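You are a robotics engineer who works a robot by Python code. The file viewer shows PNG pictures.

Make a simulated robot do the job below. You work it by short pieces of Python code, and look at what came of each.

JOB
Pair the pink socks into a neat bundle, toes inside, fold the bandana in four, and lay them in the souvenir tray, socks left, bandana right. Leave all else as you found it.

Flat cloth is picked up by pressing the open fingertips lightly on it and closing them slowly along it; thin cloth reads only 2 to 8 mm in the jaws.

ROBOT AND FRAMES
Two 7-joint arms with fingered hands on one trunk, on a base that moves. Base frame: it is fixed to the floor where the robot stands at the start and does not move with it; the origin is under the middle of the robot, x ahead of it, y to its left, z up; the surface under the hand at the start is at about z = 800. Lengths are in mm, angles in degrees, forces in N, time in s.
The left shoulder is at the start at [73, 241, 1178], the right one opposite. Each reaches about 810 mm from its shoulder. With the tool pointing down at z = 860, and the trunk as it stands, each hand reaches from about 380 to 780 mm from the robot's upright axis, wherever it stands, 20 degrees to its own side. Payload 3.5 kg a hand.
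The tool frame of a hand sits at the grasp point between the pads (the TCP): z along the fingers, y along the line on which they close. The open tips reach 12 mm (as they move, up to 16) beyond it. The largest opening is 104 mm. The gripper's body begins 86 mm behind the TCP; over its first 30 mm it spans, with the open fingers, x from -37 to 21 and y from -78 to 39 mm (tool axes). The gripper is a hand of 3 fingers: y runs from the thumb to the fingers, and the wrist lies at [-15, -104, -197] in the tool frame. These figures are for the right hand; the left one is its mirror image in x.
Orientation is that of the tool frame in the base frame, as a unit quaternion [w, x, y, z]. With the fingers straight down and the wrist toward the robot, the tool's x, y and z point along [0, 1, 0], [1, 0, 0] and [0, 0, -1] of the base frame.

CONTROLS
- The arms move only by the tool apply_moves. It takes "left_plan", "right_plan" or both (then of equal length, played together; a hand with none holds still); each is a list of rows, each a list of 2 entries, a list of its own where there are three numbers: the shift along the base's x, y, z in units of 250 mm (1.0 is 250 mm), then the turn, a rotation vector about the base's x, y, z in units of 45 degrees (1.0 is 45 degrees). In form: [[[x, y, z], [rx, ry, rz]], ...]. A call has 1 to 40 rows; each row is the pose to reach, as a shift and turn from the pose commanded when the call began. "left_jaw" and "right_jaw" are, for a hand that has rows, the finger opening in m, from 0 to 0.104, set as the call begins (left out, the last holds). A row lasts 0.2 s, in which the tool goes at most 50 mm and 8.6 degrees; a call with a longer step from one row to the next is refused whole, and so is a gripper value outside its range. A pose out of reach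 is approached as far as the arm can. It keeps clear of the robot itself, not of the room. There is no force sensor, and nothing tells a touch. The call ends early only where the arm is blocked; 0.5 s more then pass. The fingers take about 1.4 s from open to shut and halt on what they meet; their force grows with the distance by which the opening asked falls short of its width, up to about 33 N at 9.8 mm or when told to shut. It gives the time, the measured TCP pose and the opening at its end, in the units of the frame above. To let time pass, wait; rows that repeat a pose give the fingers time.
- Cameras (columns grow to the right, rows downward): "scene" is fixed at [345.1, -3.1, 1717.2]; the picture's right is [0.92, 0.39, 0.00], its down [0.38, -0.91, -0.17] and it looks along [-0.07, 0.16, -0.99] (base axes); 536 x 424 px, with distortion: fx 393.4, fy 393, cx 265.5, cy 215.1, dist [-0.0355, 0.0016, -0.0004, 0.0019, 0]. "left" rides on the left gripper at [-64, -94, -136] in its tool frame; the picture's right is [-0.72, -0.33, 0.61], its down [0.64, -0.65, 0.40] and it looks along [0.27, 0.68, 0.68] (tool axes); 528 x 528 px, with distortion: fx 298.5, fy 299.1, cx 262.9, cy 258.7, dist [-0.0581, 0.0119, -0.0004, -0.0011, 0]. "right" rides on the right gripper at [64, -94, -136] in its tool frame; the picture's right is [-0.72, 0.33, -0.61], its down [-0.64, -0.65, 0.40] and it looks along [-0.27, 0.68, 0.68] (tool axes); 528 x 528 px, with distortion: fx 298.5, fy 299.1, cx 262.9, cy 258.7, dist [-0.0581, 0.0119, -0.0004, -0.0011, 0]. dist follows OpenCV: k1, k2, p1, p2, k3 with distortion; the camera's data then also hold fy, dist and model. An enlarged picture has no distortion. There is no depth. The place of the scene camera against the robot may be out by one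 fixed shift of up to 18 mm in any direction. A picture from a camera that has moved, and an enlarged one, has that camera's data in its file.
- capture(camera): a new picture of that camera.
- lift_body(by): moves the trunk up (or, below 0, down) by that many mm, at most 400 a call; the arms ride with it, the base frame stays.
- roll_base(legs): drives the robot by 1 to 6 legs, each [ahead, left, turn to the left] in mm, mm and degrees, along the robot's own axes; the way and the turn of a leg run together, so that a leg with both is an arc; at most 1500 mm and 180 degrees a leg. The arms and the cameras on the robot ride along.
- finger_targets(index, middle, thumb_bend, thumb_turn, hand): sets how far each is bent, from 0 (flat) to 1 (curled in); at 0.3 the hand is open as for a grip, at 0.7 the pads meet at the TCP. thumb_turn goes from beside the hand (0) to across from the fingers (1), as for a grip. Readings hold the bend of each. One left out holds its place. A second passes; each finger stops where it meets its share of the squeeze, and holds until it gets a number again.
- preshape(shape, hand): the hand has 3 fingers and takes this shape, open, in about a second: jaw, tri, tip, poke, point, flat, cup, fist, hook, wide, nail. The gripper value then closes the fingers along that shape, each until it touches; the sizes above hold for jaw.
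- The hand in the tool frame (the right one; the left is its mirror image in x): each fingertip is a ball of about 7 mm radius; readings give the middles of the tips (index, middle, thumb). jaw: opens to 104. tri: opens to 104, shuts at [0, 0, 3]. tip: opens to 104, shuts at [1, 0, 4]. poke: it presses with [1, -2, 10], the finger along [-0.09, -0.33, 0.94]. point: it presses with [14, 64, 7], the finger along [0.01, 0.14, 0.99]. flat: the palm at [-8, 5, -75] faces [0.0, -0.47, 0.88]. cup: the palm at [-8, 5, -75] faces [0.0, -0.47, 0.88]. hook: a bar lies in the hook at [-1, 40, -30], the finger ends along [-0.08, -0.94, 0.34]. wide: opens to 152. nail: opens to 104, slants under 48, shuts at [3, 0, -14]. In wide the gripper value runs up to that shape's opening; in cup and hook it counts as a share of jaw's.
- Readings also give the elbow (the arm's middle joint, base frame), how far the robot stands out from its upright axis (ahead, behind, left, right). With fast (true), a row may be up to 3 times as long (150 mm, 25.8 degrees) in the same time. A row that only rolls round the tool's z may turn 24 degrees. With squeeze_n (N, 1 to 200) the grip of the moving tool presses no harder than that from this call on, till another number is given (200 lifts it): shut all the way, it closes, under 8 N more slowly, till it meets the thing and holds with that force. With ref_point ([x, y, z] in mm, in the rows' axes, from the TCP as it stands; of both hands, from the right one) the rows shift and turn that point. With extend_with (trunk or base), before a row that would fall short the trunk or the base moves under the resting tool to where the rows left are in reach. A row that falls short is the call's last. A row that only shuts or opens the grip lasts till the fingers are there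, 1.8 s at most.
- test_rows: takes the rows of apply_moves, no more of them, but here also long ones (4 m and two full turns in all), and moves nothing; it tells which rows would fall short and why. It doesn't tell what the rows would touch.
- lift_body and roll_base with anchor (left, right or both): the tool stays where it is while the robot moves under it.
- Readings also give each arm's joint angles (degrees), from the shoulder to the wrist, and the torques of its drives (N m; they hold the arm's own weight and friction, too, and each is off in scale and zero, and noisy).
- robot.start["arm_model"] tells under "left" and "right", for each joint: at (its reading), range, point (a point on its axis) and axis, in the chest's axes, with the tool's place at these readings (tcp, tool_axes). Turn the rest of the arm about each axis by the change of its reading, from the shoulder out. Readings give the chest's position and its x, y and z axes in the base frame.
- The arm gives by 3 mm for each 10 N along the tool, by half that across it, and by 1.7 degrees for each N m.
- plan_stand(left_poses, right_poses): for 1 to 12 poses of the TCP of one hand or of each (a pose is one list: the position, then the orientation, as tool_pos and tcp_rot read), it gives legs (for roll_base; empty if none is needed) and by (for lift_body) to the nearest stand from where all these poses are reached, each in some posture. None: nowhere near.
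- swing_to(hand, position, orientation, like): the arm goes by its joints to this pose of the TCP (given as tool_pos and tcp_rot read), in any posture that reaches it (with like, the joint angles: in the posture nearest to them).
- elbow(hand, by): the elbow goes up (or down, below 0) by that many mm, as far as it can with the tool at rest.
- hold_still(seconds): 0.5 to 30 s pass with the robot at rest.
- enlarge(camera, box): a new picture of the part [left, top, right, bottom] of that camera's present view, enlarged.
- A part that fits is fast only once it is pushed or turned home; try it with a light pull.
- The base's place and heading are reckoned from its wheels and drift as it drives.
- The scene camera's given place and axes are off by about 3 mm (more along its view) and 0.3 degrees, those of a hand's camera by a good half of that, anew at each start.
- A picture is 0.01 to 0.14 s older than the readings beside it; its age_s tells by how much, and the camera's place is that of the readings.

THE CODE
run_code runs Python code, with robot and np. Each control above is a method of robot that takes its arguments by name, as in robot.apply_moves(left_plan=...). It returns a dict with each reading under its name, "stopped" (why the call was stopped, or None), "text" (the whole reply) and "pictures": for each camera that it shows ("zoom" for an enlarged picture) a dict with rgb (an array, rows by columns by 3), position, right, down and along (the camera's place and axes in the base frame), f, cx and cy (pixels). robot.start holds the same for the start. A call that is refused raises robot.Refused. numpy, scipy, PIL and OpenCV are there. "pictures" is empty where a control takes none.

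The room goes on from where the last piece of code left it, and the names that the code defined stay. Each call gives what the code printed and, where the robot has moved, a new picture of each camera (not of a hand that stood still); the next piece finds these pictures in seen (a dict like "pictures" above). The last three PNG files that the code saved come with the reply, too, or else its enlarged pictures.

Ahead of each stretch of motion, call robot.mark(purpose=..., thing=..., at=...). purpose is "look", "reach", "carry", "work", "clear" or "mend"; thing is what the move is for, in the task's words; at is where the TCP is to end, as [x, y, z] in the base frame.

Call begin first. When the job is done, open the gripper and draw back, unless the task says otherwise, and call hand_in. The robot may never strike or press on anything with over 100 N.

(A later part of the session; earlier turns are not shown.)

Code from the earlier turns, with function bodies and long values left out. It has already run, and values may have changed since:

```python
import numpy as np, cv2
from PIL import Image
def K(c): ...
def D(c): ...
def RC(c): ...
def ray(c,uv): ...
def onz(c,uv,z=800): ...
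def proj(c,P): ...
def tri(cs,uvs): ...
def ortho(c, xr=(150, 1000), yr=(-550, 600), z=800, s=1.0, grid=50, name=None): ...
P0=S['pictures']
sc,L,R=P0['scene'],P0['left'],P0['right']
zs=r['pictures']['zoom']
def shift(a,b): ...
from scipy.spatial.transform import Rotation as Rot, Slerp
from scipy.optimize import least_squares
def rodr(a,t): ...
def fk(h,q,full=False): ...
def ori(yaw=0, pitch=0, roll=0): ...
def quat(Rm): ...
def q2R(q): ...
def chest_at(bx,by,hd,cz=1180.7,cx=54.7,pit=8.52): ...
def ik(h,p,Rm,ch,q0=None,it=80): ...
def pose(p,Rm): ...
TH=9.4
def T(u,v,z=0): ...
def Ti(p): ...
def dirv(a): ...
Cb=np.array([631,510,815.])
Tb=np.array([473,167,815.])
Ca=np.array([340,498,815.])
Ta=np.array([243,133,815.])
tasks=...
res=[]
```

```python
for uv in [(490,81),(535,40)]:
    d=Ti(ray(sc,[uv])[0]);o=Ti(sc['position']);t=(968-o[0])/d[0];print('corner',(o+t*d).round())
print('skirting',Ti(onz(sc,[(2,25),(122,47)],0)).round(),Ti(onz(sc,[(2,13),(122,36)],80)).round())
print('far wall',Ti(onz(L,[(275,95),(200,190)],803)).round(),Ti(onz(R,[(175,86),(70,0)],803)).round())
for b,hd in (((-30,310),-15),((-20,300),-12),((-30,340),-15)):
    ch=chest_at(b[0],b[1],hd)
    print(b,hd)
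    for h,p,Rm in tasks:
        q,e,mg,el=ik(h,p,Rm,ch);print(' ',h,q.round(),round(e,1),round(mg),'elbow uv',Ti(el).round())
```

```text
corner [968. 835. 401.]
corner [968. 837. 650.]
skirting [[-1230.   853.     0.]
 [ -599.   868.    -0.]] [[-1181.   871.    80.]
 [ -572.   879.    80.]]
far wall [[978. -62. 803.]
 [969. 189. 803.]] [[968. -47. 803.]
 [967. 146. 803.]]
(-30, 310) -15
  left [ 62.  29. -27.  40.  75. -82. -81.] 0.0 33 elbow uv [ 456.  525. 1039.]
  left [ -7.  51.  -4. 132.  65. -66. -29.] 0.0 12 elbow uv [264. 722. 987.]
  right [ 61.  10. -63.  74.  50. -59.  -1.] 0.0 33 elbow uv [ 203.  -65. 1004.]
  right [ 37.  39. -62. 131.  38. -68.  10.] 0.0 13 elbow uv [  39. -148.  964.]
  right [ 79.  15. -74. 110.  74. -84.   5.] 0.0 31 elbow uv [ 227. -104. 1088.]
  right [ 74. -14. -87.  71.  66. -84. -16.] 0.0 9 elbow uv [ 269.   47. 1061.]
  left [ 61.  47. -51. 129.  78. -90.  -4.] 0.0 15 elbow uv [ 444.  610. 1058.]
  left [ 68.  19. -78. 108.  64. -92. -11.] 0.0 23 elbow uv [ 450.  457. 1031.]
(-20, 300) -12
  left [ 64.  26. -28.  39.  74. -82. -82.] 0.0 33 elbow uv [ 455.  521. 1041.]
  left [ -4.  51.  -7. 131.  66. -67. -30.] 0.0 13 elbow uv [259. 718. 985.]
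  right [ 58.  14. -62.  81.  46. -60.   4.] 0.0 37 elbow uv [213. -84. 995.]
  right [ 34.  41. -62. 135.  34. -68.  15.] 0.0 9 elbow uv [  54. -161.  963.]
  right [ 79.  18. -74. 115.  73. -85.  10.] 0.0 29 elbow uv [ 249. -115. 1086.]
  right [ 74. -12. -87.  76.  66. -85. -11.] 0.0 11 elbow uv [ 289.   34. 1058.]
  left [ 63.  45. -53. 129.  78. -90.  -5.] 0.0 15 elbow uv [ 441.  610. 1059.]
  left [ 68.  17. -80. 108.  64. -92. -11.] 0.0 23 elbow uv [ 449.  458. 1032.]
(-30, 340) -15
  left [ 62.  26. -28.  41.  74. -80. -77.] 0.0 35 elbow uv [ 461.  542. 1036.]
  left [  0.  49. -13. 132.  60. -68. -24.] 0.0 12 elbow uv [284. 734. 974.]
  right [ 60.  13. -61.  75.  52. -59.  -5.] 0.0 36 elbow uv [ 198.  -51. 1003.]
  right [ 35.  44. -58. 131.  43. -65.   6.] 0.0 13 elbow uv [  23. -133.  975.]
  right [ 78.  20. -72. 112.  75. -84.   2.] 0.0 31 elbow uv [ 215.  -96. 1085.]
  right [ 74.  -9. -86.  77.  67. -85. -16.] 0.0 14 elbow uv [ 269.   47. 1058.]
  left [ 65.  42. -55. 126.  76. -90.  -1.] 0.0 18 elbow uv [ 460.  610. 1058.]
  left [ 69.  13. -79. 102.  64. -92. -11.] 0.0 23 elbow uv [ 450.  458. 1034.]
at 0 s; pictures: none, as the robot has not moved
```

```python
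LOG=[]  # (tag, cam name, picture)
for k in P0: LOG.append(('start',k,P0[k]))
def keep(tag,pics):
    for k,v in pics.items(): LOG.append((tag,k,v))
def show(r,keys=('time','left_tool_pos','left_tcp_rot','left_finger_gap','right_tool_pos','right_tcp_rot','right_finger_gap','robot x, y, heading','chest position','stopped')):
    print({k:r.get(k) for k in keys})
robot.mark(purpose='reach',thing='pink socks',at=[455,425,957])
r=robot.roll_base(legs=[[-64,301,-14]])
print(r['text']); ST=r
keep('stand1',r['pictures'])
```

```text
time: 2.4
left_tool_pos: [455.8, 423.3, 958.5]
left_tcp_rot: [0.0, 0.791, 0.612, 0.001]
left_finger_gap: 103.4
left_shape: jaw
left_bend: [0.3, 0.3, 0.3, 0.97]
left_fingertips: [[-5.1, 57.7, 2.7], [10.7, 59.3, 4.2], [-0.2, -59.6, 1.8]]
left_joint angles: [31.9, 28.0, -12.5, 137.7, 25.6, -114.4, 31.5]
left_joint torques: [6.37, 2.81, 2.2, 2.01, -0.3, 0.66, 0.08]
left_elbow: [266.9, 621.2, 938.1]
right_tool_pos: [477.8, 50.4, 991.4]
right_tcp_rot: [-0.001, 0.791, 0.612, 0.0]
right_finger_gap: 103.5
right_shape: jaw
right_bend: [0.3, 0.3, 0.3, 0.97]
right_fingertips: [[5.7, 58.5, 2.9], [-10.6, 58.2, 4.6], [0.0, -59.0, 1.7]]
right_joint angles: [64.7, 21.7, -43.8, 107.3, 29.7, -104.8, 48.5]
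right_joint torques: [12.67, -1.16, 3.98, 2.39, -0.32, 0.37, 0.18]
right_elbow: [203.3, -100.2, 1033.3]
trunk travel left (down, up): [-275.0, 479.0]
robot x, y, heading: [-30.7, 306.5, -14.5]
stands out: [630.0, 240.0, 444.0, 404.0]
chest position: [23.8, 294.2, 1180.3]
chest axes: [[0.9575, -0.2474, -0.1482], [0.2502, 0.9682, -0.0003], [0.1435, -0.0368, 0.989]]
at 2 s; pictures: scene, right, left
```

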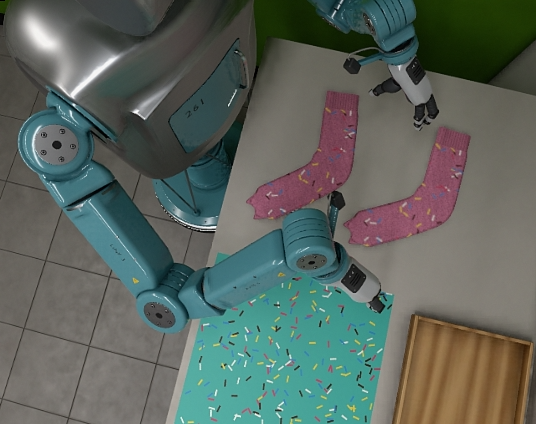

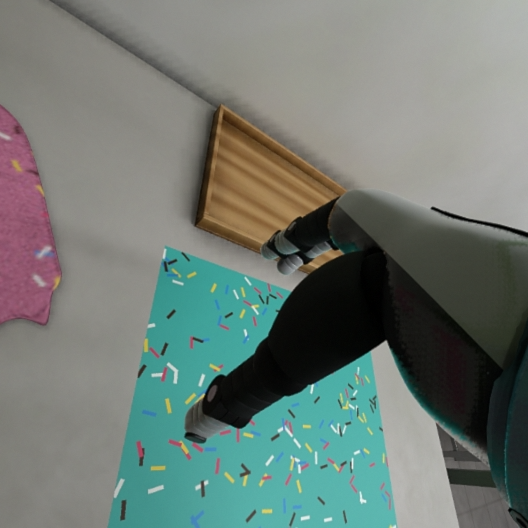

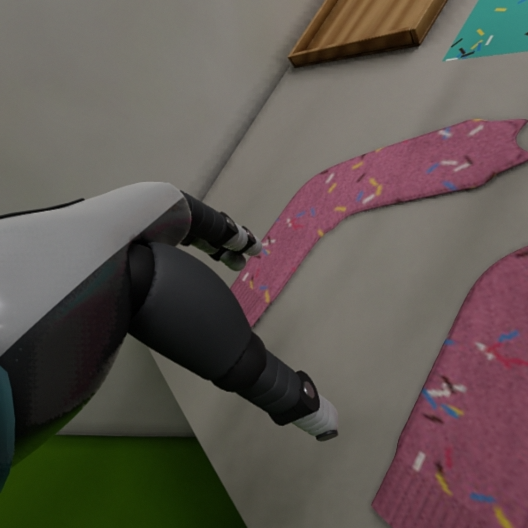

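```python
r=robot.enlarge(camera='scene',box=[235,80,485,260]); zs=r['pictures']['zoom']
r=robot.enlarge(camera='scene',box=[238,82,378,228]); zA=r['pictures']['zoom']
r=robot.enlarge(camera='scene',box=[338,116,478,256]); zB=r['pictures']['zoom']
r=robot.enlarge(camera='scene',box=[200,245,410,424]); zN=r['pictures']['zoom']; LOG.append(('stand1','scene',zN))
ortho(zs,xr=(200,720),yr=(100,560),z=805,s=2.2,grid=20,name='z1.png')
ortho(ST['pictures']['left'],xr=(200,720),yr=(100,560),z=805,s=2.2,grid=20,name='z2.png')
CMD={}
def sync(r,hands=('left','right')):
    for h in hands: CMD[h]=(np.array(r[h+'_tool_pos'],float),q2R(r[h+'_tcp_rot']))
sync(ST)
from scipy.interpolate import CubicSpline, PchipInterpolator
def curve(h,wps):
    ps=[CMD[h][0]]+[np.array(w[0],float) for w in wps]; Rs=[CMD[h][1]]+[w[1] for w in wps]
    return ps,Rs
def sample(paths,step=40,ang=7.5,ease=True,nmin=1):
    # paths: {hand:[(p,R),...]} same number of waypoints; smooth curve through them
    cur={h:curve(h,w) for h,w in paths.items()}
    n=len(next(iter(cur.values()))[0])
    seg=[]
    for i in range(n-1):
        seg.append(max(1e-3,max(max(np.linalg.norm(ps[i+1]-ps[i])/step,np.degrees(Rot.from_matrix(Rs[i+1]@Rs[i].T).magnitude())/ang) for ps,Rs in cur.values())))
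    t=np.r_[0,np.cumsum(seg)]
    fs={h:(PchipInterpolator(t,np.array(ps)) if n>2 else (lambda s,ps=ps:ps[0]+np.outer(s/t[-1],ps[1]-ps[0])),Slerp(t,Rot.from_matrix(Rs))) for h,(ps,Rs) in cur.items()}
    N=max(nmin,int(np.ceil(t[-1]))+(1 if ease and t[-1]>2 else 0))
    while True:
        w=np.ones(N)
        if ease and N>=4: w[0]=w[-1]=.5
        s=np.clip(np.cumsum(w)/w.sum()*t[-1],0,t[-1])
        out={h:list(zip(f(s),g(s).as_matrix())) for h,(f,g) in fs.items()}
        ok=True
        for h,o in out.items():
            pv=CMD[h]
            for p,Rm in o:
                if np.linalg.norm(p-pv[0])>min(49,step*1.2) or np.degrees(Rot.from_matrix(Rm@pv[1].T).magnitude())>8.4: ok=False
                pv=(p,Rm)
        if ok: return out
        N+=1
def rows(h,o):
    p0,Rm0=CMD[h]
    return [[((p-p0)/250).tolist(),(np.degrees(Rot.from_matrix(Rm@Rm0.T).as_rotvec())/45).tolist()] for p,Rm in o]
def test(out):
    r=robot.test_rows(**{h+'_plan':rows(h,o) for h,o in out.items()});print(len(next(iter(out.values()))),'rows:',r['text'])
def play(out,tag=None,quiet=False,**kw):
    global ST
    r=robot.apply_moves(**{h+'_plan':rows(h,o) for h,o in out.items()},**kw)
    for h,o in out.items(): CMD[h]=(np.array(o[-1][0]),o[-1][1])
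    ST=r
    if tag: keep(tag,r['pictures'])
    if not quiet or r['stopped']: report(r,list(out))
    return r
def tips(r,h): return np.array(r[h+'_tool_pos'])+np.array(r[h+'_fingertips'])@q2R(r[h+'_tcp_rot']).T
def report(r,hs=('left','right')):
    print('t',r['time'],'stopped',r['stopped'],'chest',r['chest position'])
    for h in hs:
        p=np.array(r[h+'_tool_pos'])
        print(' ',h,p,'err',(p-CMD[h][0]).round(1),'ang',round(np.degrees(Rot.from_matrix(q2R(r[h+'_tcp_rot'])@CMD[h][1].T).magnitude()),1),'gap',r[h+'_finger_gap'],'tips',r[h+'_fingertips'],'\n     q',r[h+'_joint angles'],'tau',r[h+'_joint torques'],'elb',Ti(r[h+'_elbow']).round())
pl=np.array([631,510,850.])+40*dirv(-86); pr=np.array([473,167,850.])+52*dirv(39)
out=sample({'left':[(pl,ori(-86))],'right':[(pr,ori(39))]})
test(out)
```

```text
Traceback (most recent call last):
  File "code10", line 7, in <module>
    ortho(ST['pictures']['left'],xr=(200,720),yr=(100,560),z=805,s=2.2,grid=20,name='z2.png')
          ~~~~~~~~~~~~~~^^^^^^^^
KeyError: 'left'
at 2 s; pictures: z1.png
```

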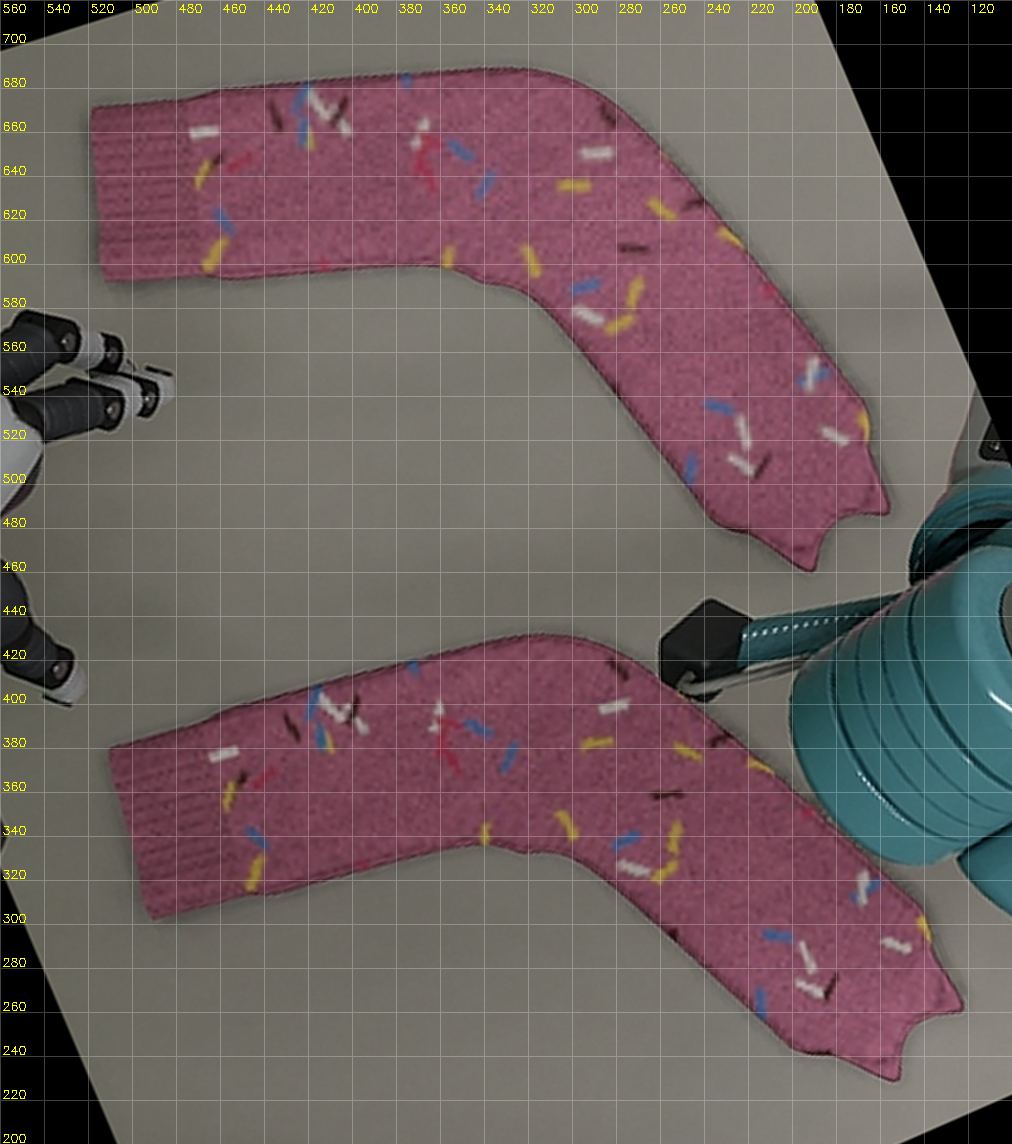

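```python
PS1={k:robot.capture(camera=k)['pictures'][k] for k in ('left','right')}
keep('stand1',PS1)
ortho(PS1['left'],xr=(200,720),yr=(100,560),z=805,s=2.2,grid=20,name='z2.png')
CMD={}
def sync(r,hands=('left','right')):
    for h in hands: CMD[h]=(np.array(r[h+'_tool_pos'],float),q2R(r[h+'_tcp_rot']))
sync(ST)
from scipy.interpolate import CubicSpline, PchipInterpolator
def curve(h,wps):
    ps=[CMD[h][0]]+[np.array(w[0],float) for w in wps]; Rs=[CMD[h][1]]+[w[1] for w in wps]
    return ps,Rs
def sample(paths,step=40,ang=7.5,ease=True,nmin=1):
    cur={h:curve(h,w) for h,w in paths.items()}
    n=len(next(iter(cur.values()))[0])
    seg=[]
    for i in range(n-1):
        seg.append(max(1e-3,max(max(np.linalg.norm(ps[i+1]-ps[i])/step,np.degrees(Rot.from_matrix(Rs[i+1]@Rs[i].T).magnitude())/ang) for ps,Rs in cur.values())))
    t=np.r_[0,np.cumsum(seg)]
    fs={h:(PchipInterpolator(t,np.array(ps)) if n>2 else (lambda s,ps=ps:ps[0]+np.outer(s/t[-1],ps[1]-ps[0])),Slerp(t,Rot.from_matrix(Rs))) for h,(ps,Rs) in cur.items()}
    N=max(nmin,int(np.ceil(t[-1]))+(1 if ease and t[-1]>2 else 0))
    while True:
        w=np.ones(N)
        if ease and N>=4: w[0]=w[-1]=.5
        s=np.clip(np.cumsum(w)/w.sum()*t[-1],0,t[-1])
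        out={h:list(zip(f(s),g(s).as_matrix())) for h,(f,g) in fs.items()}
        ok=True
        for h,o in out.items():
            pv=CMD[h]
            for p,Rm in o:
                if np.linalg.norm(p-pv[0])>min(49,step*1.2) or np.degrees(Rot.from_matrix(Rm@pv[1].T).magnitude())>8.4: ok=False
                pv=(p,Rm)
        if ok: return out
        N+=1
def rows(h,o):
    p0,Rm0=CMD[h]
    return [[((p-p0)/250).tolist(),(np.degrees(Rot.from_matrix(Rm@Rm0.T).as_rotvec())/45).tolist()] for p,Rm in o]
def test(out):
    r=robot.test_rows(**{h+'_plan':rows(h,o) for h,o in out.items()});print(len(next(iter(out.values()))),'rows:',r['text'])
def play(out,tag=None,quiet=False,**kw):
    global ST
    r=robot.apply_moves(**{h+'_plan':rows(h,o) for h,o in out.items()},**kw)
    for h,o in out.items(): CMD[h]=(np.array(o[-1][0]),o[-1][1])
    ST=r
    if not quiet or r['stopped']: report(r,list(out))
    return r
def cap(k): return robot.capture(camera=k)['pictures'][k]
def zoom(k,box): return robot.enlarge(camera=k,box=[int(b) for b in box])['pictures']['zoom']
def tips(r,h): return np.array(r[h+'_tool_pos'])+np.array(r[h+'_fingertips'])@q2R(r[h+'_tcp_rot']).T
def report(r,hs=('left','right')):
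    print('t',r['time'],'stopped',r['stopped'],'chest',r['chest position'])
    for h in hs:
        p=np.array(r[h+'_tool_pos'])
        print(' ',h,p,'err',(p-CMD[h][0]).round(1),'ang',round(np.degrees(Rot.from_matrix(q2R(r[h+'_tcp_rot'])@CMD[h][1].T).magnitude()),1),'gap',r[h+'_finger_gap'],'tips',r[h+'_fingertips'],'\n     q',r[h+'_joint angles'],'tau',r[h+'_joint torques'],'elb',Ti(r[h+'_elbow']).round())
pl=np.array([631,510,850.])+40*dirv(-86); pr=np.array([473,167,850.])+52*dirv(39)
out=sample({'left':[(pl,ori(-86))],'right':[(pr,ori(39))]})
test(out); print(pl,pr)
```

```text
11 rows: every row is in reach
left fingertips at the last pose, as now bent (base frame): [[633.0, 412.0, 846.0], [650.0, 412.0, 845.0], [630.0, 529.0, 847.0]]
right fingertips at the last pose, as now bent (base frame): [[555.0, 241.0, 847.0], [566.0, 229.0, 846.0], [467.0, 163.0, 848.0]]
[633.79025895 470.09743799 850.        ] [513.41159    199.72466033 850.        ]
at 2 s; pictures: scene, z2.png
```

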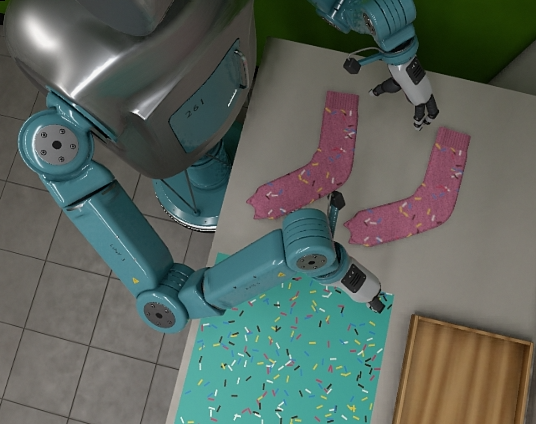

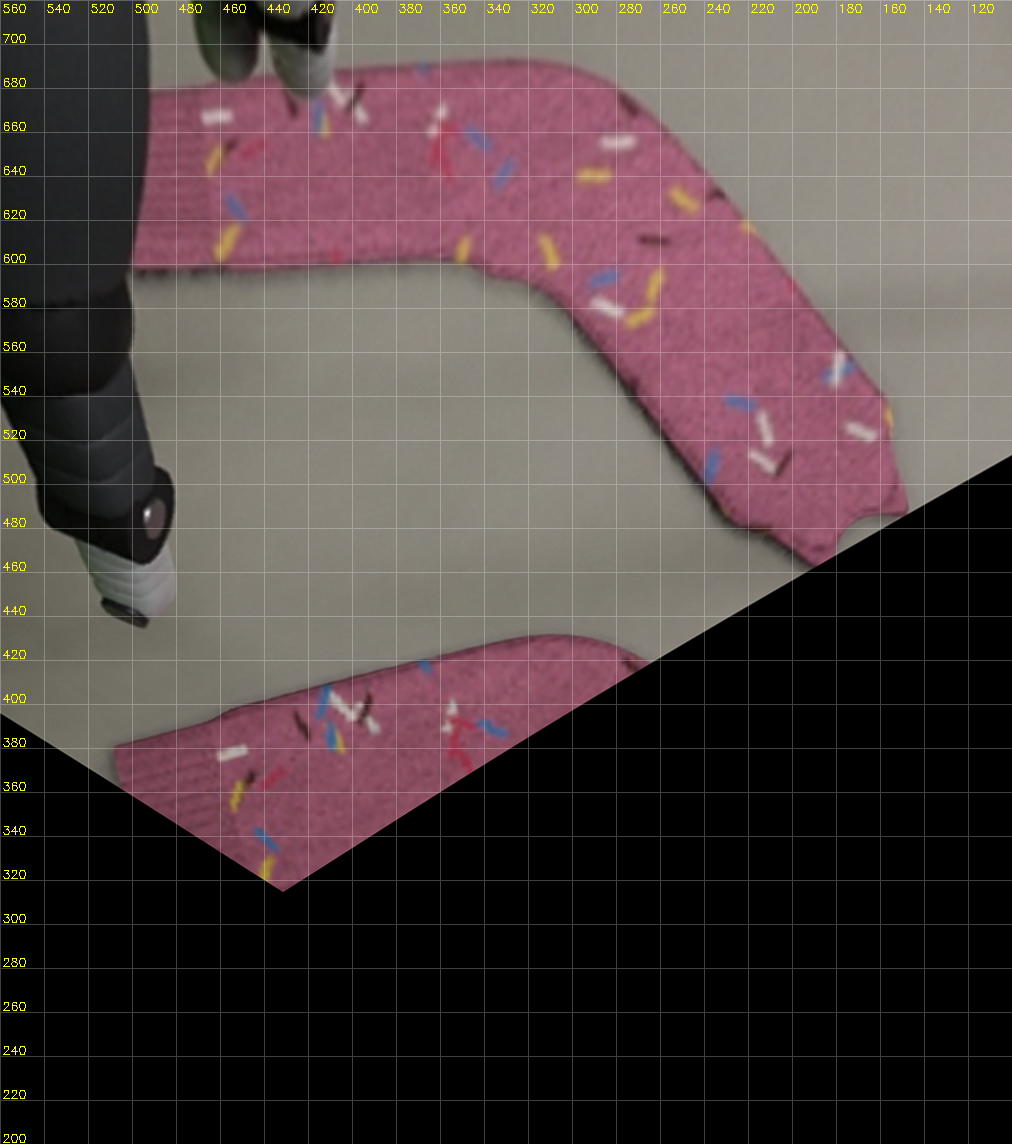

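```python
robot.mark(purpose='reach',thing='far pink sock, cuff and toe',at=[634,472,815])
pl=np.array([633,511,852.])+38*dirv(-86); pr=np.array([473,167,852.])+50*dirv(39)
out=sample({'left':[(pl,ori(-86))],'right':[(pr,ori(39))]})
r=play(out,left_jaw=0.040,right_jaw=0.040)
PH={k:cap(k) for k in ('left','right')}; keep('hoverB',PH)
print(r['left_bend'],r['right_bend'])
```

```text
t 4.9 stopped None chest [23.7, 294.4, 1180.8]
  left [636.4 473.3 851.2] err [ 0.7  0.2 -0.8] ang 0.4 gap 39.1 tips [[-6.2, 27.5, 4.6], [11.2, 26.7, 4.2], [-0.5, -28.2, 3.0]] 
     q [63.7, 29.1, -21.5, 43.2, 70.7, -87.8, -78.4] tau [10.51, 2.9, 1.95, 3.14, 0.48, 0.09, 0.11] elb [ 459.  526. 1046.]
  right [511.9 198.4 851.8] err [ 0.  -0.1 -0.2] ang 0.4 gap 40.0 tips [[5.7, 28.2, 3.8], [-11.2, 27.1, 3.9], [-0.8, -27.5, 2.5]] 
     q [59.6, 10.3, -56.1, 80.7, 46.8, -66.5, -0.5] tau [12.74, -2.24, 4.14, 4.06, 0.14, 0.59, 0.22] elb [ 203.  -69. 1006.]
[0.54, 0.55, 0.55, 1.0] [0.55, 0.55, 0.54, 1.0]
at 5 s; pictures: scene, right, left
```

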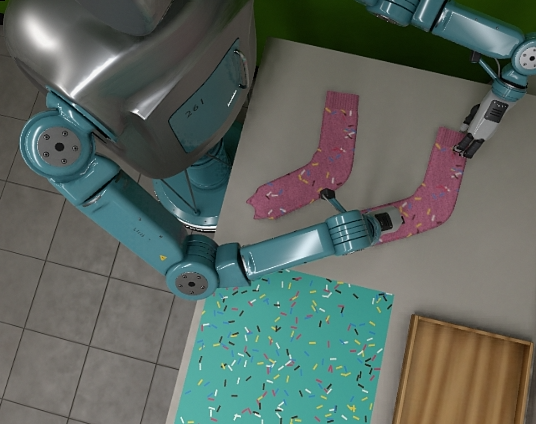

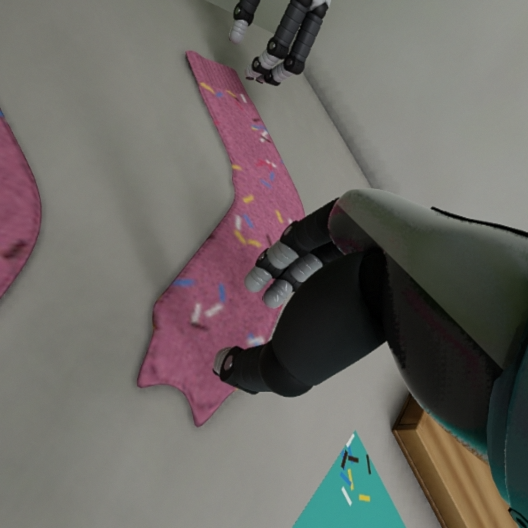

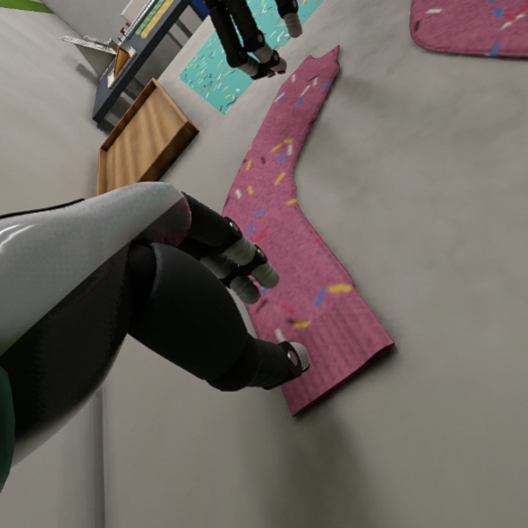

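```python
def patch(c,P,half,s=2):
    return ortho(c,xr=(P[0]-half,P[0]+half),yr=(P[1]-half,P[1]+half),z=P[2],s=s,grid=0)
def prep(a,blur=1.5):
    a=cv2.cvtColor(a,cv2.COLOR_RGB2LAB).astype(np.float32)
    a[...,0]=np.log(a[...,0]+10)*110
    return cv2.GaussianBlur(a,(0,0),blur)-cv2.GaussianBlur(a,(0,0),14)
def match(cref,P,c,half=16,srch=12,s=2,off=(0,0)):
    Pc=np.array([P[0]+off[0],P[1]+off[1],P[2]])
    uv=proj(c,[Pc])[0];H,W=c['rgb'].shape[:2]
    if not(8<uv[0]<W-8 and 8<uv[1]<H-8): return None
    A=prep(patch(cref,P,half+srch,s));B=prep(patch(c,Pc,half+srch,s));m=srch*s
    res=cv2.matchTemplate(B,A[m:-m,m:-m],cv2.TM_CCOEFF_NORMED)
    _,mx,_,(j,i)=cv2.minMaxLoc(res)
    if i in(0,res.shape[0]-1) or j in(0,res.shape[1]-1): return None
    di=(res[i-1,j]-res[i+1,j])/(2*(res[i-1,j]-2*res[i,j]+res[i+1,j]));dj=(res[i,j-1]-res[i,j+1])/(2*(res[i,j-1]-2*res[i,j]+res[i,j+1]))
    Q=Pc-np.array([(i+di-m)/s,(j+dj-m)/s,0])
    return proj(c,[Q])[0],mx,Q
featB=[(655,468),(612,462),(668,418),(655,368),(645,345),(640,295),(603,358),(600,320),(580,288),(622,255),(530,228),(514,220),(549,190),(523,182),(505,243)]
featA=[(370,458),(332,445),(395,412),(392,360),(382,338),(390,288),(343,302),(330,268),(370,245),(290,203),(273,190),(316,167),(290,153)]
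featN=[tuple(T(u,v)[:2]) for u in range(260,620,35) for v in range(-45,-420,-35)]
FE=[(np.array([x,y,809.]),zB,1) for x,y in featB]+[(np.array([x,y,809.]),zA,1) for x,y in featA]+[(np.array([x,y,805.]),zN,0) for x,y in featN]
OBS=[]
views=[(t,k,c) for t,k,c in LOG if k!='scene']
for vi,(t,k,c) in enumerate(views):
    ob=[]
    for fi,(P,cr,kind) in enumerate(FE):
        m=match(cr,P,c,off=(1,-6),srch=9)
        if m and m[1]>0.75: ob.append((fi,m[0],m[2]-P))
    if ob: print(t,k,len(ob),np.median([o[2] for o in ob],0).round(1),np.std([o[2] for o in ob],0).round(1))
    OBS.append(ob)
def adj(c,dp,dr,drift=None):
    Rc=RC(c);c2=dict(c);p=np.array(c['position'],float)+Rc.T@dp;Rn=Rot.from_rotvec(np.radians(dr)).as_matrix()@Rc
    if drift is not None:
        Rz=Rot.from_euler('z',drift[2],degrees=True).as_matrix();p=Rz@p+np.array([drift[0],drift[1],0]);Rn=Rn@Rz.T
    c2.update(position=p,right=Rn[0],down=Rn[1],along=Rn[2]);return c2
def resid(x,pr=False):
    zt,zk=x[0],x[1];cs=x[2:8];cl=x[8:14];crr=x[14:20];dr=x[20:23]
    res=[cs[:3]/10,cs[3:]/0.3,cl[:3]/1.8,cl[3:]/0.18,crr[:3]/1.8,crr[3:]/0.18,dr/np.array([4,4,.4])]
    PW=np.array([onz(adj(cr,cs[:3],cs[3:]),proj(cr,[P]),zk if kind else zt)[0] for P,cr,kind in FE])
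    for (t,k,c),ob in zip(views,OBS):
        if not ob: continue
        e=cl if k=='left' else crr
        c2=adj(c,e[:3],e[3:],dr if t=='start' else None)
        d=(proj(c2,PW[[o[0] for o in ob]])-np.array([o[1] for o in ob]))
        if pr: print(t,k,np.median(np.abs(d),0).round(2))
        res.append(d.ravel()/0.8)
    return np.concatenate(res)
x0=np.zeros(23);x0[:2]=805,809
sol=least_squares(resid,x0,loss='soft_l1');resid(sol.x,True)
print(sol.x.round(2));print(np.sqrt(np.diag(np.linalg.inv(sol.jac.T@sol.jac))).round(2))
```

```text
start right 28 [-2.  -5.4  0. ] [0.5 0.5 0. ]
start left 18 [ 0.9 -4.9  0. ] [0.8 1.4 0. ]
stand1 left 17 [ 0.1 -5.7  0. ] [1.7 1.4 0. ]
stand1 right 34 [-5.6 -3.6  0. ] [0.8 1.1 0. ]
hoverB left 9 [-1.1 -3.6  0. ] [1.5 0.9 0. ]
hoverB right 9 [-6.  -8.4  0. ] [1. 2. 0.]
start right [0.09 0.09]
start left [0.19 0.24]
stand1 left [0.39 0.18]
stand1 right [0.05 0.12]
hoverB left [0.28 0.17]
hoverB right [0.19 0.08]
[ 8.0121e+02  8.0517e+02 -8.5600e+00  9.3800e+00 -7.9600e+00 -3.8000e-01
 -1.6000e-01 -3.9000e-01  9.9000e-01  3.0300e+00  8.4000e-01  0.0000e+00
  2.0000e-02  1.0000e-02  2.0100e+00 -9.0000e-02 -1.1600e+00 -6.0000e-02
  2.0000e-02 -9.0000e-02 -2.6700e+00  1.3100e+00 -3.8000e-01]
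[1.87 1.76 3.23 2.83 2.45 0.16 0.2  0.11 1.22 1.08 1.28 0.12 0.12 0.09
 1.21 0.89 1.22 0.12 0.11 0.09 0.38 0.68 0.05]
at 5 s; pictures: none, as the robot has not moved
```

```python
CAL={'scene':sol.x[2:8].copy(),'left':sol.x[8:14].copy(),'right':sol.x[14:20].copy()}
def cal(k,c): return adj(c,CAL[k][:3],CAL[k][3:])
def marks(im,xr,yr,s,pts,col=(0,255,0),rad=7):
    for p in pts: cv2.circle(im,(int(round((yr[1]-p[1])*s)),int(round((xr[1]-p[0])*s))),max(1,int(rad*s)),col,1,cv2.LINE_AA)
    return im
xr,yr,s=(200,720),(100,560),2.2
im=ortho(cal('scene',zs),xr,yr,805,s,20)
marks(im,xr,yr,s,list(tips(ST,'left'))+list(tips(ST,'right')))
Image.fromarray(im).save('z1.png')
# rigid map from B to A
cs_=cal('scene',zs)
def to_cal(P,cr): return onz(cal('scene',cr),proj(cr,[[P[0],P[1],805]]),805)[0]
oB=ortho(cs_,(420,720),(130,550),805,2,0);oA=ortho(cs_,(200,460),(100,540),805,2,0)
def pinkmask(im):
    im=im.astype(int);return ((im[...,0]-im[...,1]>35)&(im[...,2]>im[...,1]+5)).astype(np.uint8)
def outline(im,xr,yr,s):
    m=cv2.morphologyEx(pinkmask(im),cv2.MORPH_CLOSE,np.ones((int(9*s)|1,)*2,np.uint8))
    c=max(cv2.findContours(m,cv2.RETR_EXTERNAL,cv2.CHAIN_APPROX_NONE)[0],key=cv2.contourArea)[:,0,:]
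    return np.c_[xr[1]-c[:,1]/s,yr[1]-c[:,0]/s]
cB=outline(oB,(420,720),(130,550),2);cA=outline(oA,(200,460),(100,540),2)
from scipy.spatial import cKDTree
tr=cKDTree(cA)
def mapBA(x,P):
    return (np.array(P)[...,:2]-cB.mean(0))@Rot.from_euler('z',x[2],degrees=True).as_matrix()[:2,:2].T+x[:2]
so=least_squares(lambda x:tr.query(mapBA(x,cB[::3]))[0],np.r_[cA.mean(0),10],loss='soft_l1');XBA=so.x;print(XBA,np.median(so.fun))
```

```text
[337.71891363 314.08704171   9.94815688] 0.3379768486555238
at 5 s; pictures: z1.png
```

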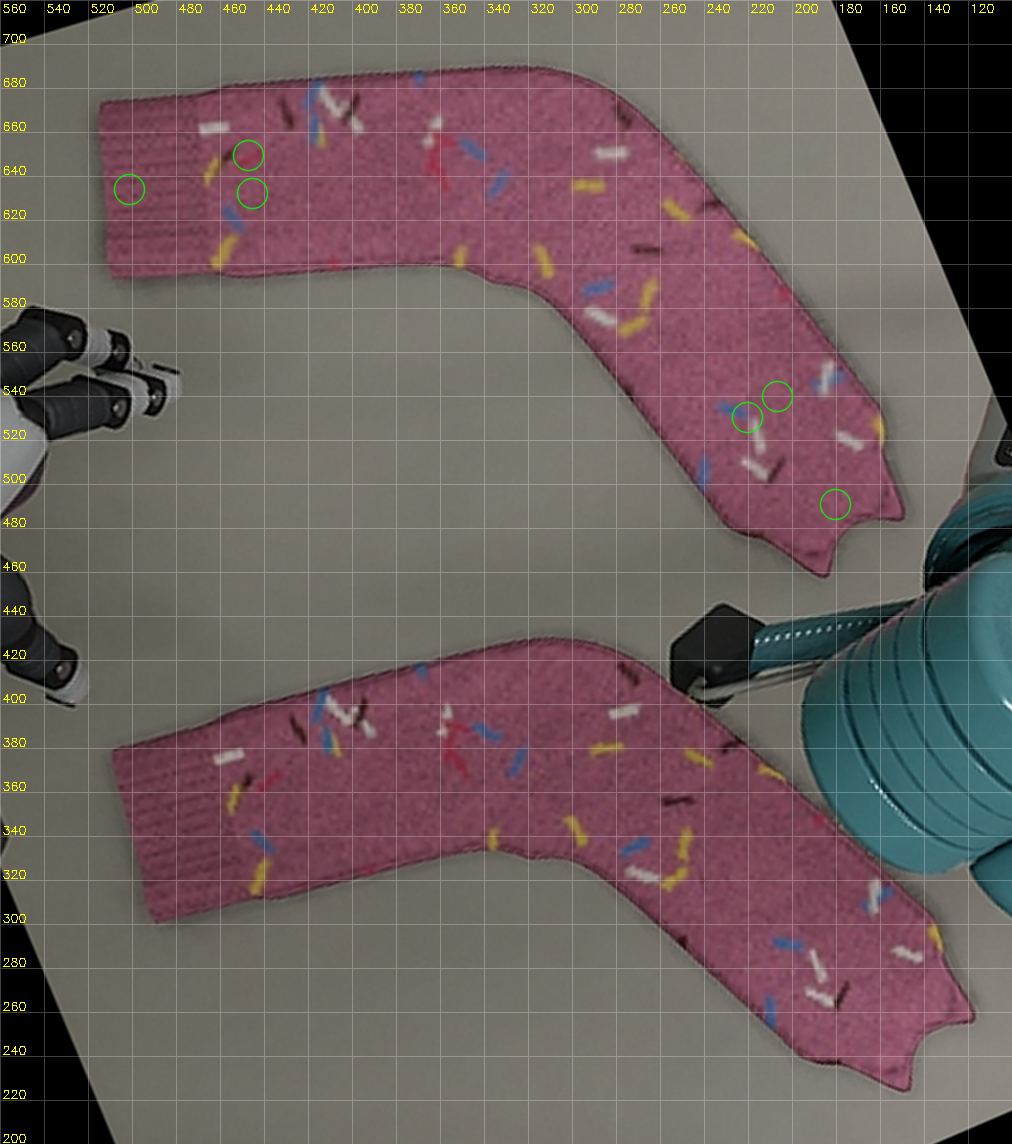

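```python
pl=np.array([634,473,812.5]); pr=np.array([516,201,812.5])
out=sample({'left':[(pl,ori(-86,1.3))],'right':[(pr,ori(39,1.3))]},step=12)
r=play(out)
print(tips(r,'left').round(1),tips(r,'right').round(1),r['left_bend'],r['right_bend'])
Image.fromarray(zoom('left',[190,220,410,440])['rgb']).save('z1.png');Image.fromarray(zoom('right',[130,220,350,440])['rgb']).save('z2.png')
```

```text
t 6.3 stopped None chest [23.6, 293.7, 1181.6]
  left [634.6 474.1 814.4] err [0.6 1.1 1.9] ang 0.2 gap 39.5 tips [[-6.2, 27.5, 4.6], [11.2, 26.7, 4.2], [-0.5, -28.2, 3.0]] 
     q [63.3, 26.9, -21.1, 35.0, 70.7, -83.7, -85.2] tau [9.84, 2.56, 1.3, 2.71, 0.18, 0.12, 0.07] elb [ 456.  519. 1041.]
  right [515.4 202.  813.6] err [-0.6  1.   1.1] ang 0.3 gap 40.0 tips [[5.7, 28.2, 3.8], [-11.2, 27.1, 3.9], [-0.8, -27.5, 2.5]] 
     q [56.5, 9.2, -56.8, 75.9, 45.7, -60.0, -3.4] tau [12.37, -2.47, 3.94, 4.01, 0.13, 0.58, 0.14] elb [195. -58. 989.]
[[630.3 446.1 810.5]
 [647.6 448.1 810.8]
 [632.2 502.1 810.7]] [[533.9 224.2 810.5]
 [543.6 210.3 810.4]
 [494.5 184.2 810.4]] [0.54, 0.55, 0.55, 1.0] [0.55, 0.55, 0.54, 1.0]
at 6 s; pictures: scene, right, left, z1.png, z2.png
```

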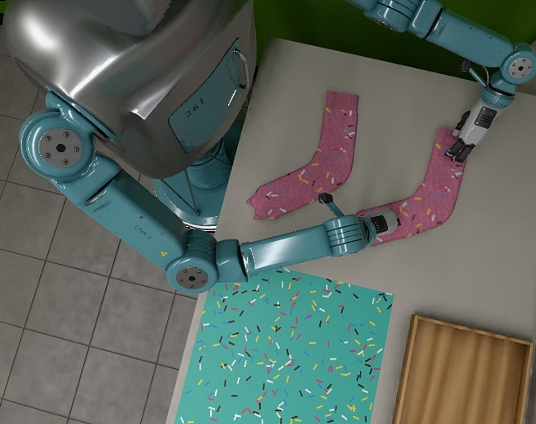

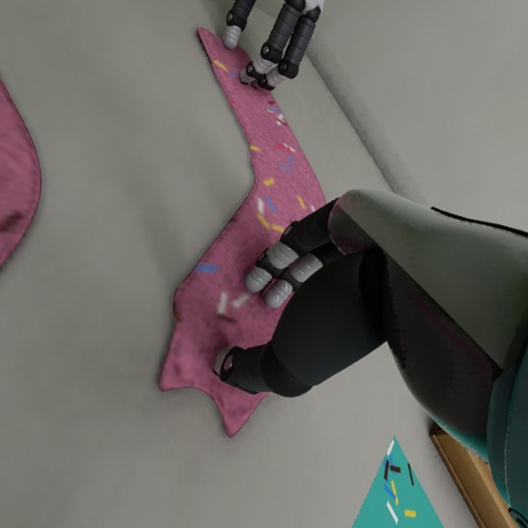

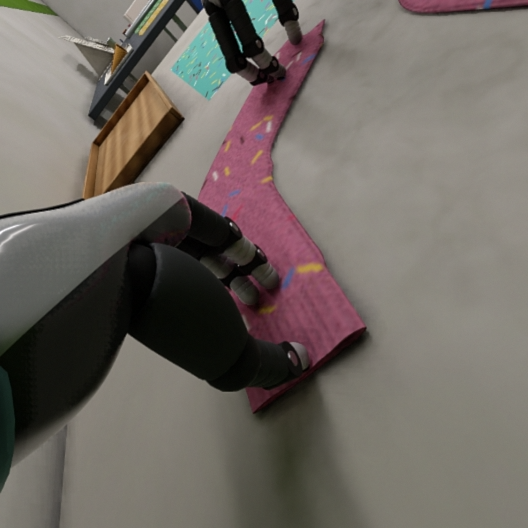

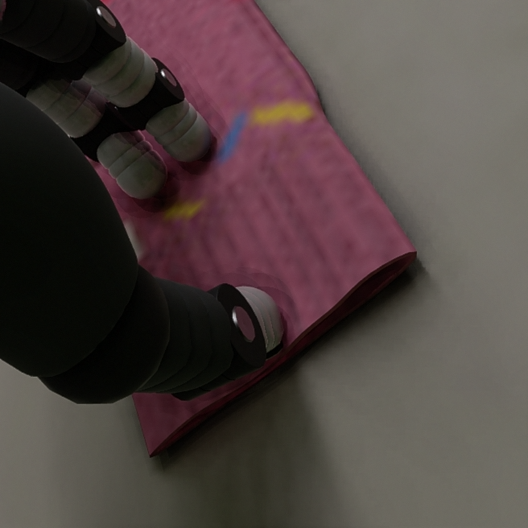

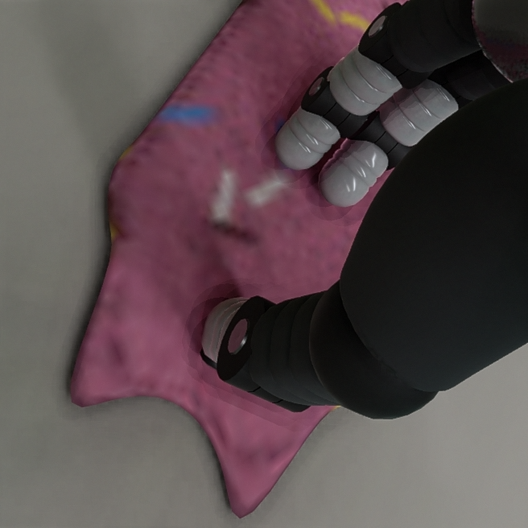

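```python
PL0,PR0=pl.copy(),pr.copy()
o={'left':[],'right':[]}
for f,z in zip((0.1,.3,.5,.7,.9,1),(811,810.5,810.5,810.5,810.5,810.5)):
    o['left'].append((np.r_[pl[:2],z]+f*18*dirv(-86),ori(-86,1.3)))
    o['right'].append((np.r_[pr[:2],z]+f*18*dirv(39),ori(39,1.3)))
t0=ST['time']
r=play(o,left_jaw=0.0,right_jaw=0.0,squeeze_n=7)
print(r['time']-t0,tips(r,'left').round(1),tips(r,'right').round(1),r['left_bend'],r['right_bend'])
def handzoom():
    Image.fromarray(zoom('left',[170,200,430,460])['rgb']).save('z1.png');Image.fromarray(zoom('right',[110,200,370,460])['rgb']).save('z2.png')
handzoom()
```

```text
t 8.1 stopped None chest [22.9, 294.7, 1180.7]
  left [636.4 454.8 815. ] err [ 1.1 -0.2  4.5] ang 0.1 gap 0.0 tips [[-7.5, 1.9, 3.3], [10.8, 3.3, 4.1], [1.1, -12.0, 4.1]] 
     q [63.7, 25.2, -21.6, 35.2, 69.9, -82.7, -83.7] tau [8.03, 2.4, 0.83, 2.24, 0.01, -0.04, 0.04] elb [ 459.  507. 1041.]
  right [529.9 214.2 815.2] err [-0.1  1.9  4.7] ang 0.4 gap 0.4 tips [[6.0, 3.7, 4.2], [-10.9, 8.2, 3.6], [-0.6, -12.0, 2.8]] 
     q [58.2, 5.7, -57.0, 70.0, 46.0, -58.5, -5.0] tau [10.67, -2.52, 2.16, 2.62, 0.02, 0.21, 0.1] elb [210. -45. 994.]
1.7999999999999998 [[629.  452.3 811.8]
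 [647.4 452.1 811. ]
 [636.7 466.7 810.6]] [[529.1 221.3 811.1]
 [543.2 210.9 811.8]
 [521.  206.2 812.1]] [0.7, 0.71, 0.69, 1.0] [0.7, 0.69, 0.67, 1.0]
at 9 s; pictures: scene, right, left, z1.png, z2.png
```

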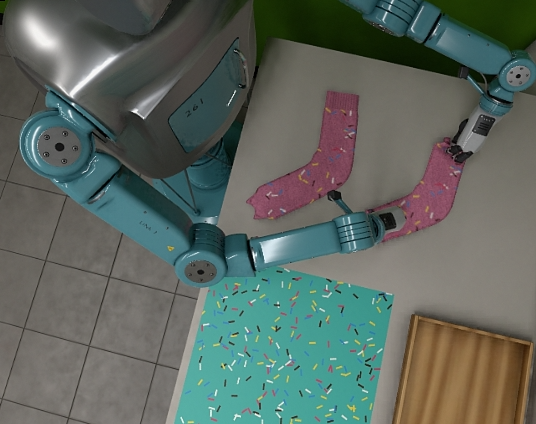

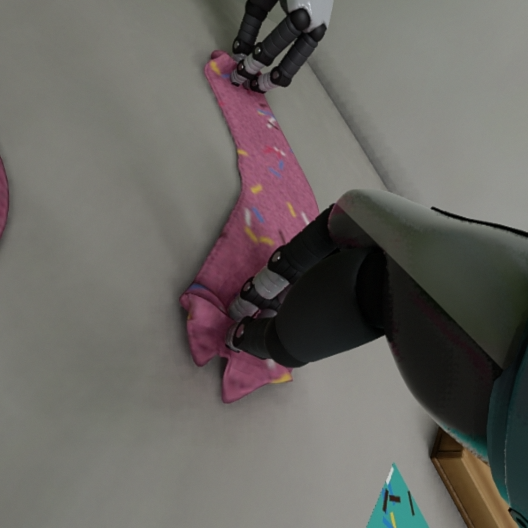

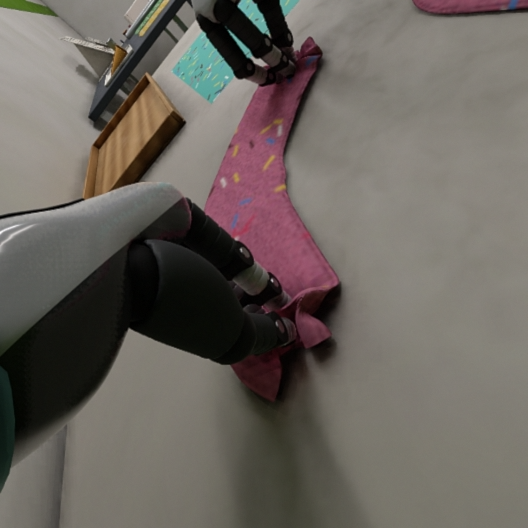

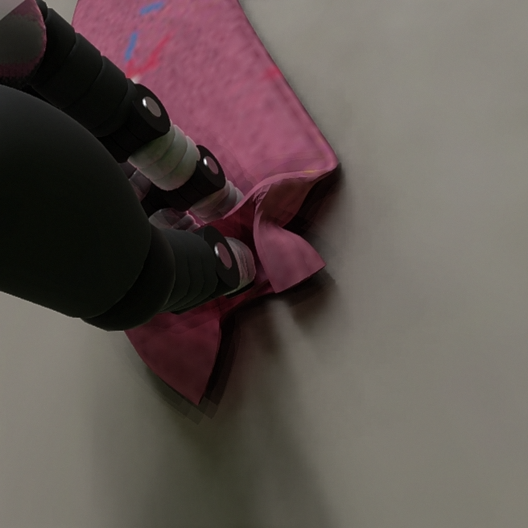

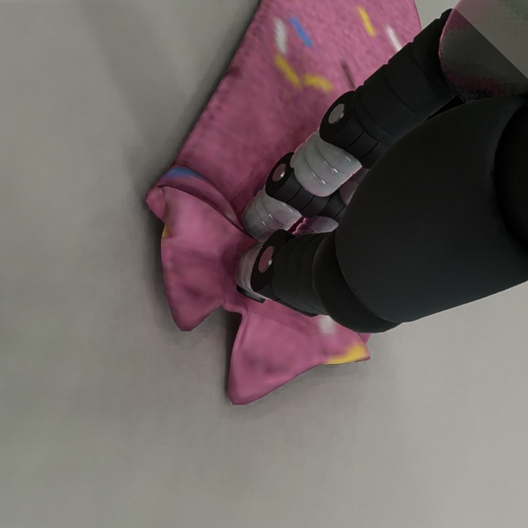

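```python
GL,GR=CMD['left'][0].copy(),CMD['right'][0].copy()
TL=np.r_[mapBA(XBA,GL),0];TR=np.r_[mapBA(XBA,GR),0];print(TL,TR)
robot.mark(purpose='carry',thing='far pink sock onto the near one',at=[float(TL[0]),float(TL[1]),820])
ch_=(GR-GL)/np.linalg.norm(GR-GL)
out=sample({'left':[(GL+[0,0,14],ori(-86,1)),(GL+[-12,0,55]+2*ch_,ori(-85.5))],'right':[(GR+[0,0,14],ori(39,1)),(GR+[-12,0,55]-2*ch_,ori(39.5))]},step=15)
r=play(out)
handzoom()
```

```text
[351.97991674 443.79077737   0.        ] [290.22657893 186.53845026   0.        ]
t 10.3 stopped None chest [23.5, 293.6, 1181.5]
  left [622.4 455.5 865.3] err [-0.1  2.3 -0.2] ang 0.3 gap 0.0 tips [[-5.9, 3.5, 4.0], [10.4, 2.0, 3.9], [1.6, -10.8, 3.4]] 
     q [59.2, 29.9, -20.3, 55.4, 70.1, -89.2, -69.8] tau [10.78, 2.84, 2.27, 3.08, 0.44, 0.0, 0.09] elb [ 448.  536. 1028.]
  right [518.  214.7 866.3] err [-0.8  0.5  0.8] ang 0.2 gap 0.1 tips [[6.4, 1.4, 4.1], [-11.1, 3.1, 4.3], [-2.6, -5.2, 2.6]] 
     q [61.4, 7.3, -55.6, 78.8, 46.7, -68.1, -0.1] tau [13.56, -3.33, 4.24, 3.33, 0.23, 0.47, 0.17] elb [ 214.  -56. 1009.]
at 11 s; pictures: scene, right, left, z1.png, z2.png
```

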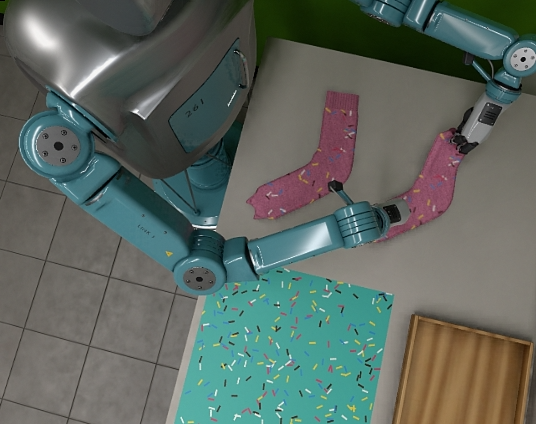

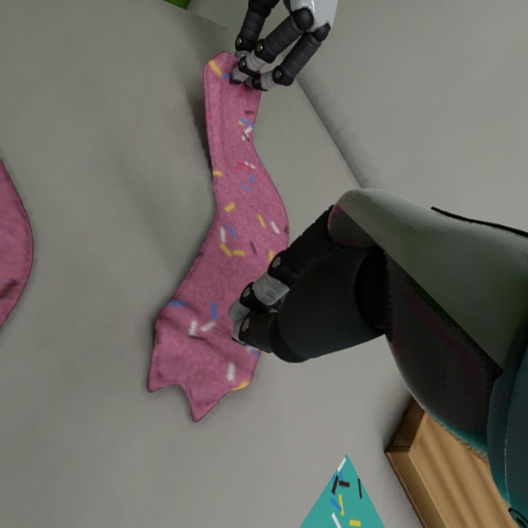

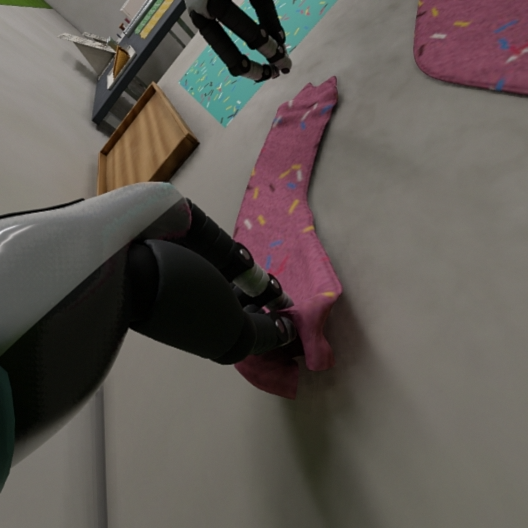

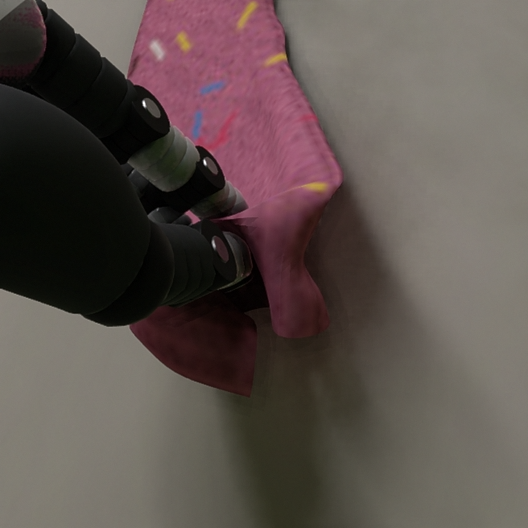

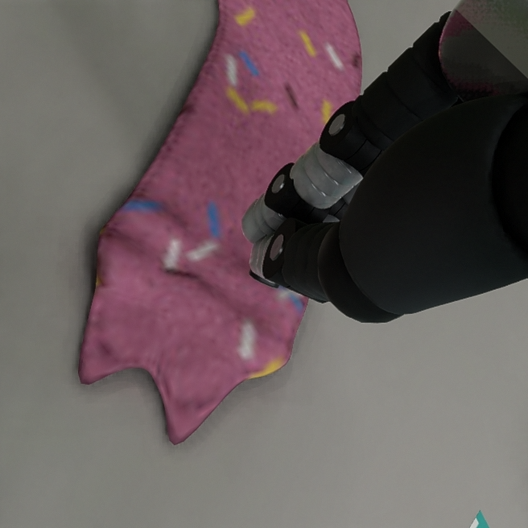

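```python
cR=cal('right',cap('right'))
xr,yr,s=(440,700),(130,400),3
im=ortho(cR,xr,yr,805,s,20); 
for p in cB[::6]: marks(im,xr,yr,s,[p],(0,255,255),.3)
Image.fromarray(im).save('z1.png')
im=ortho(cs_,xr,yr,805,s,20);Image.fromarray(im).save('z2.png')
```

```text
at 13 s; pictures: z1.png, z2.png
```

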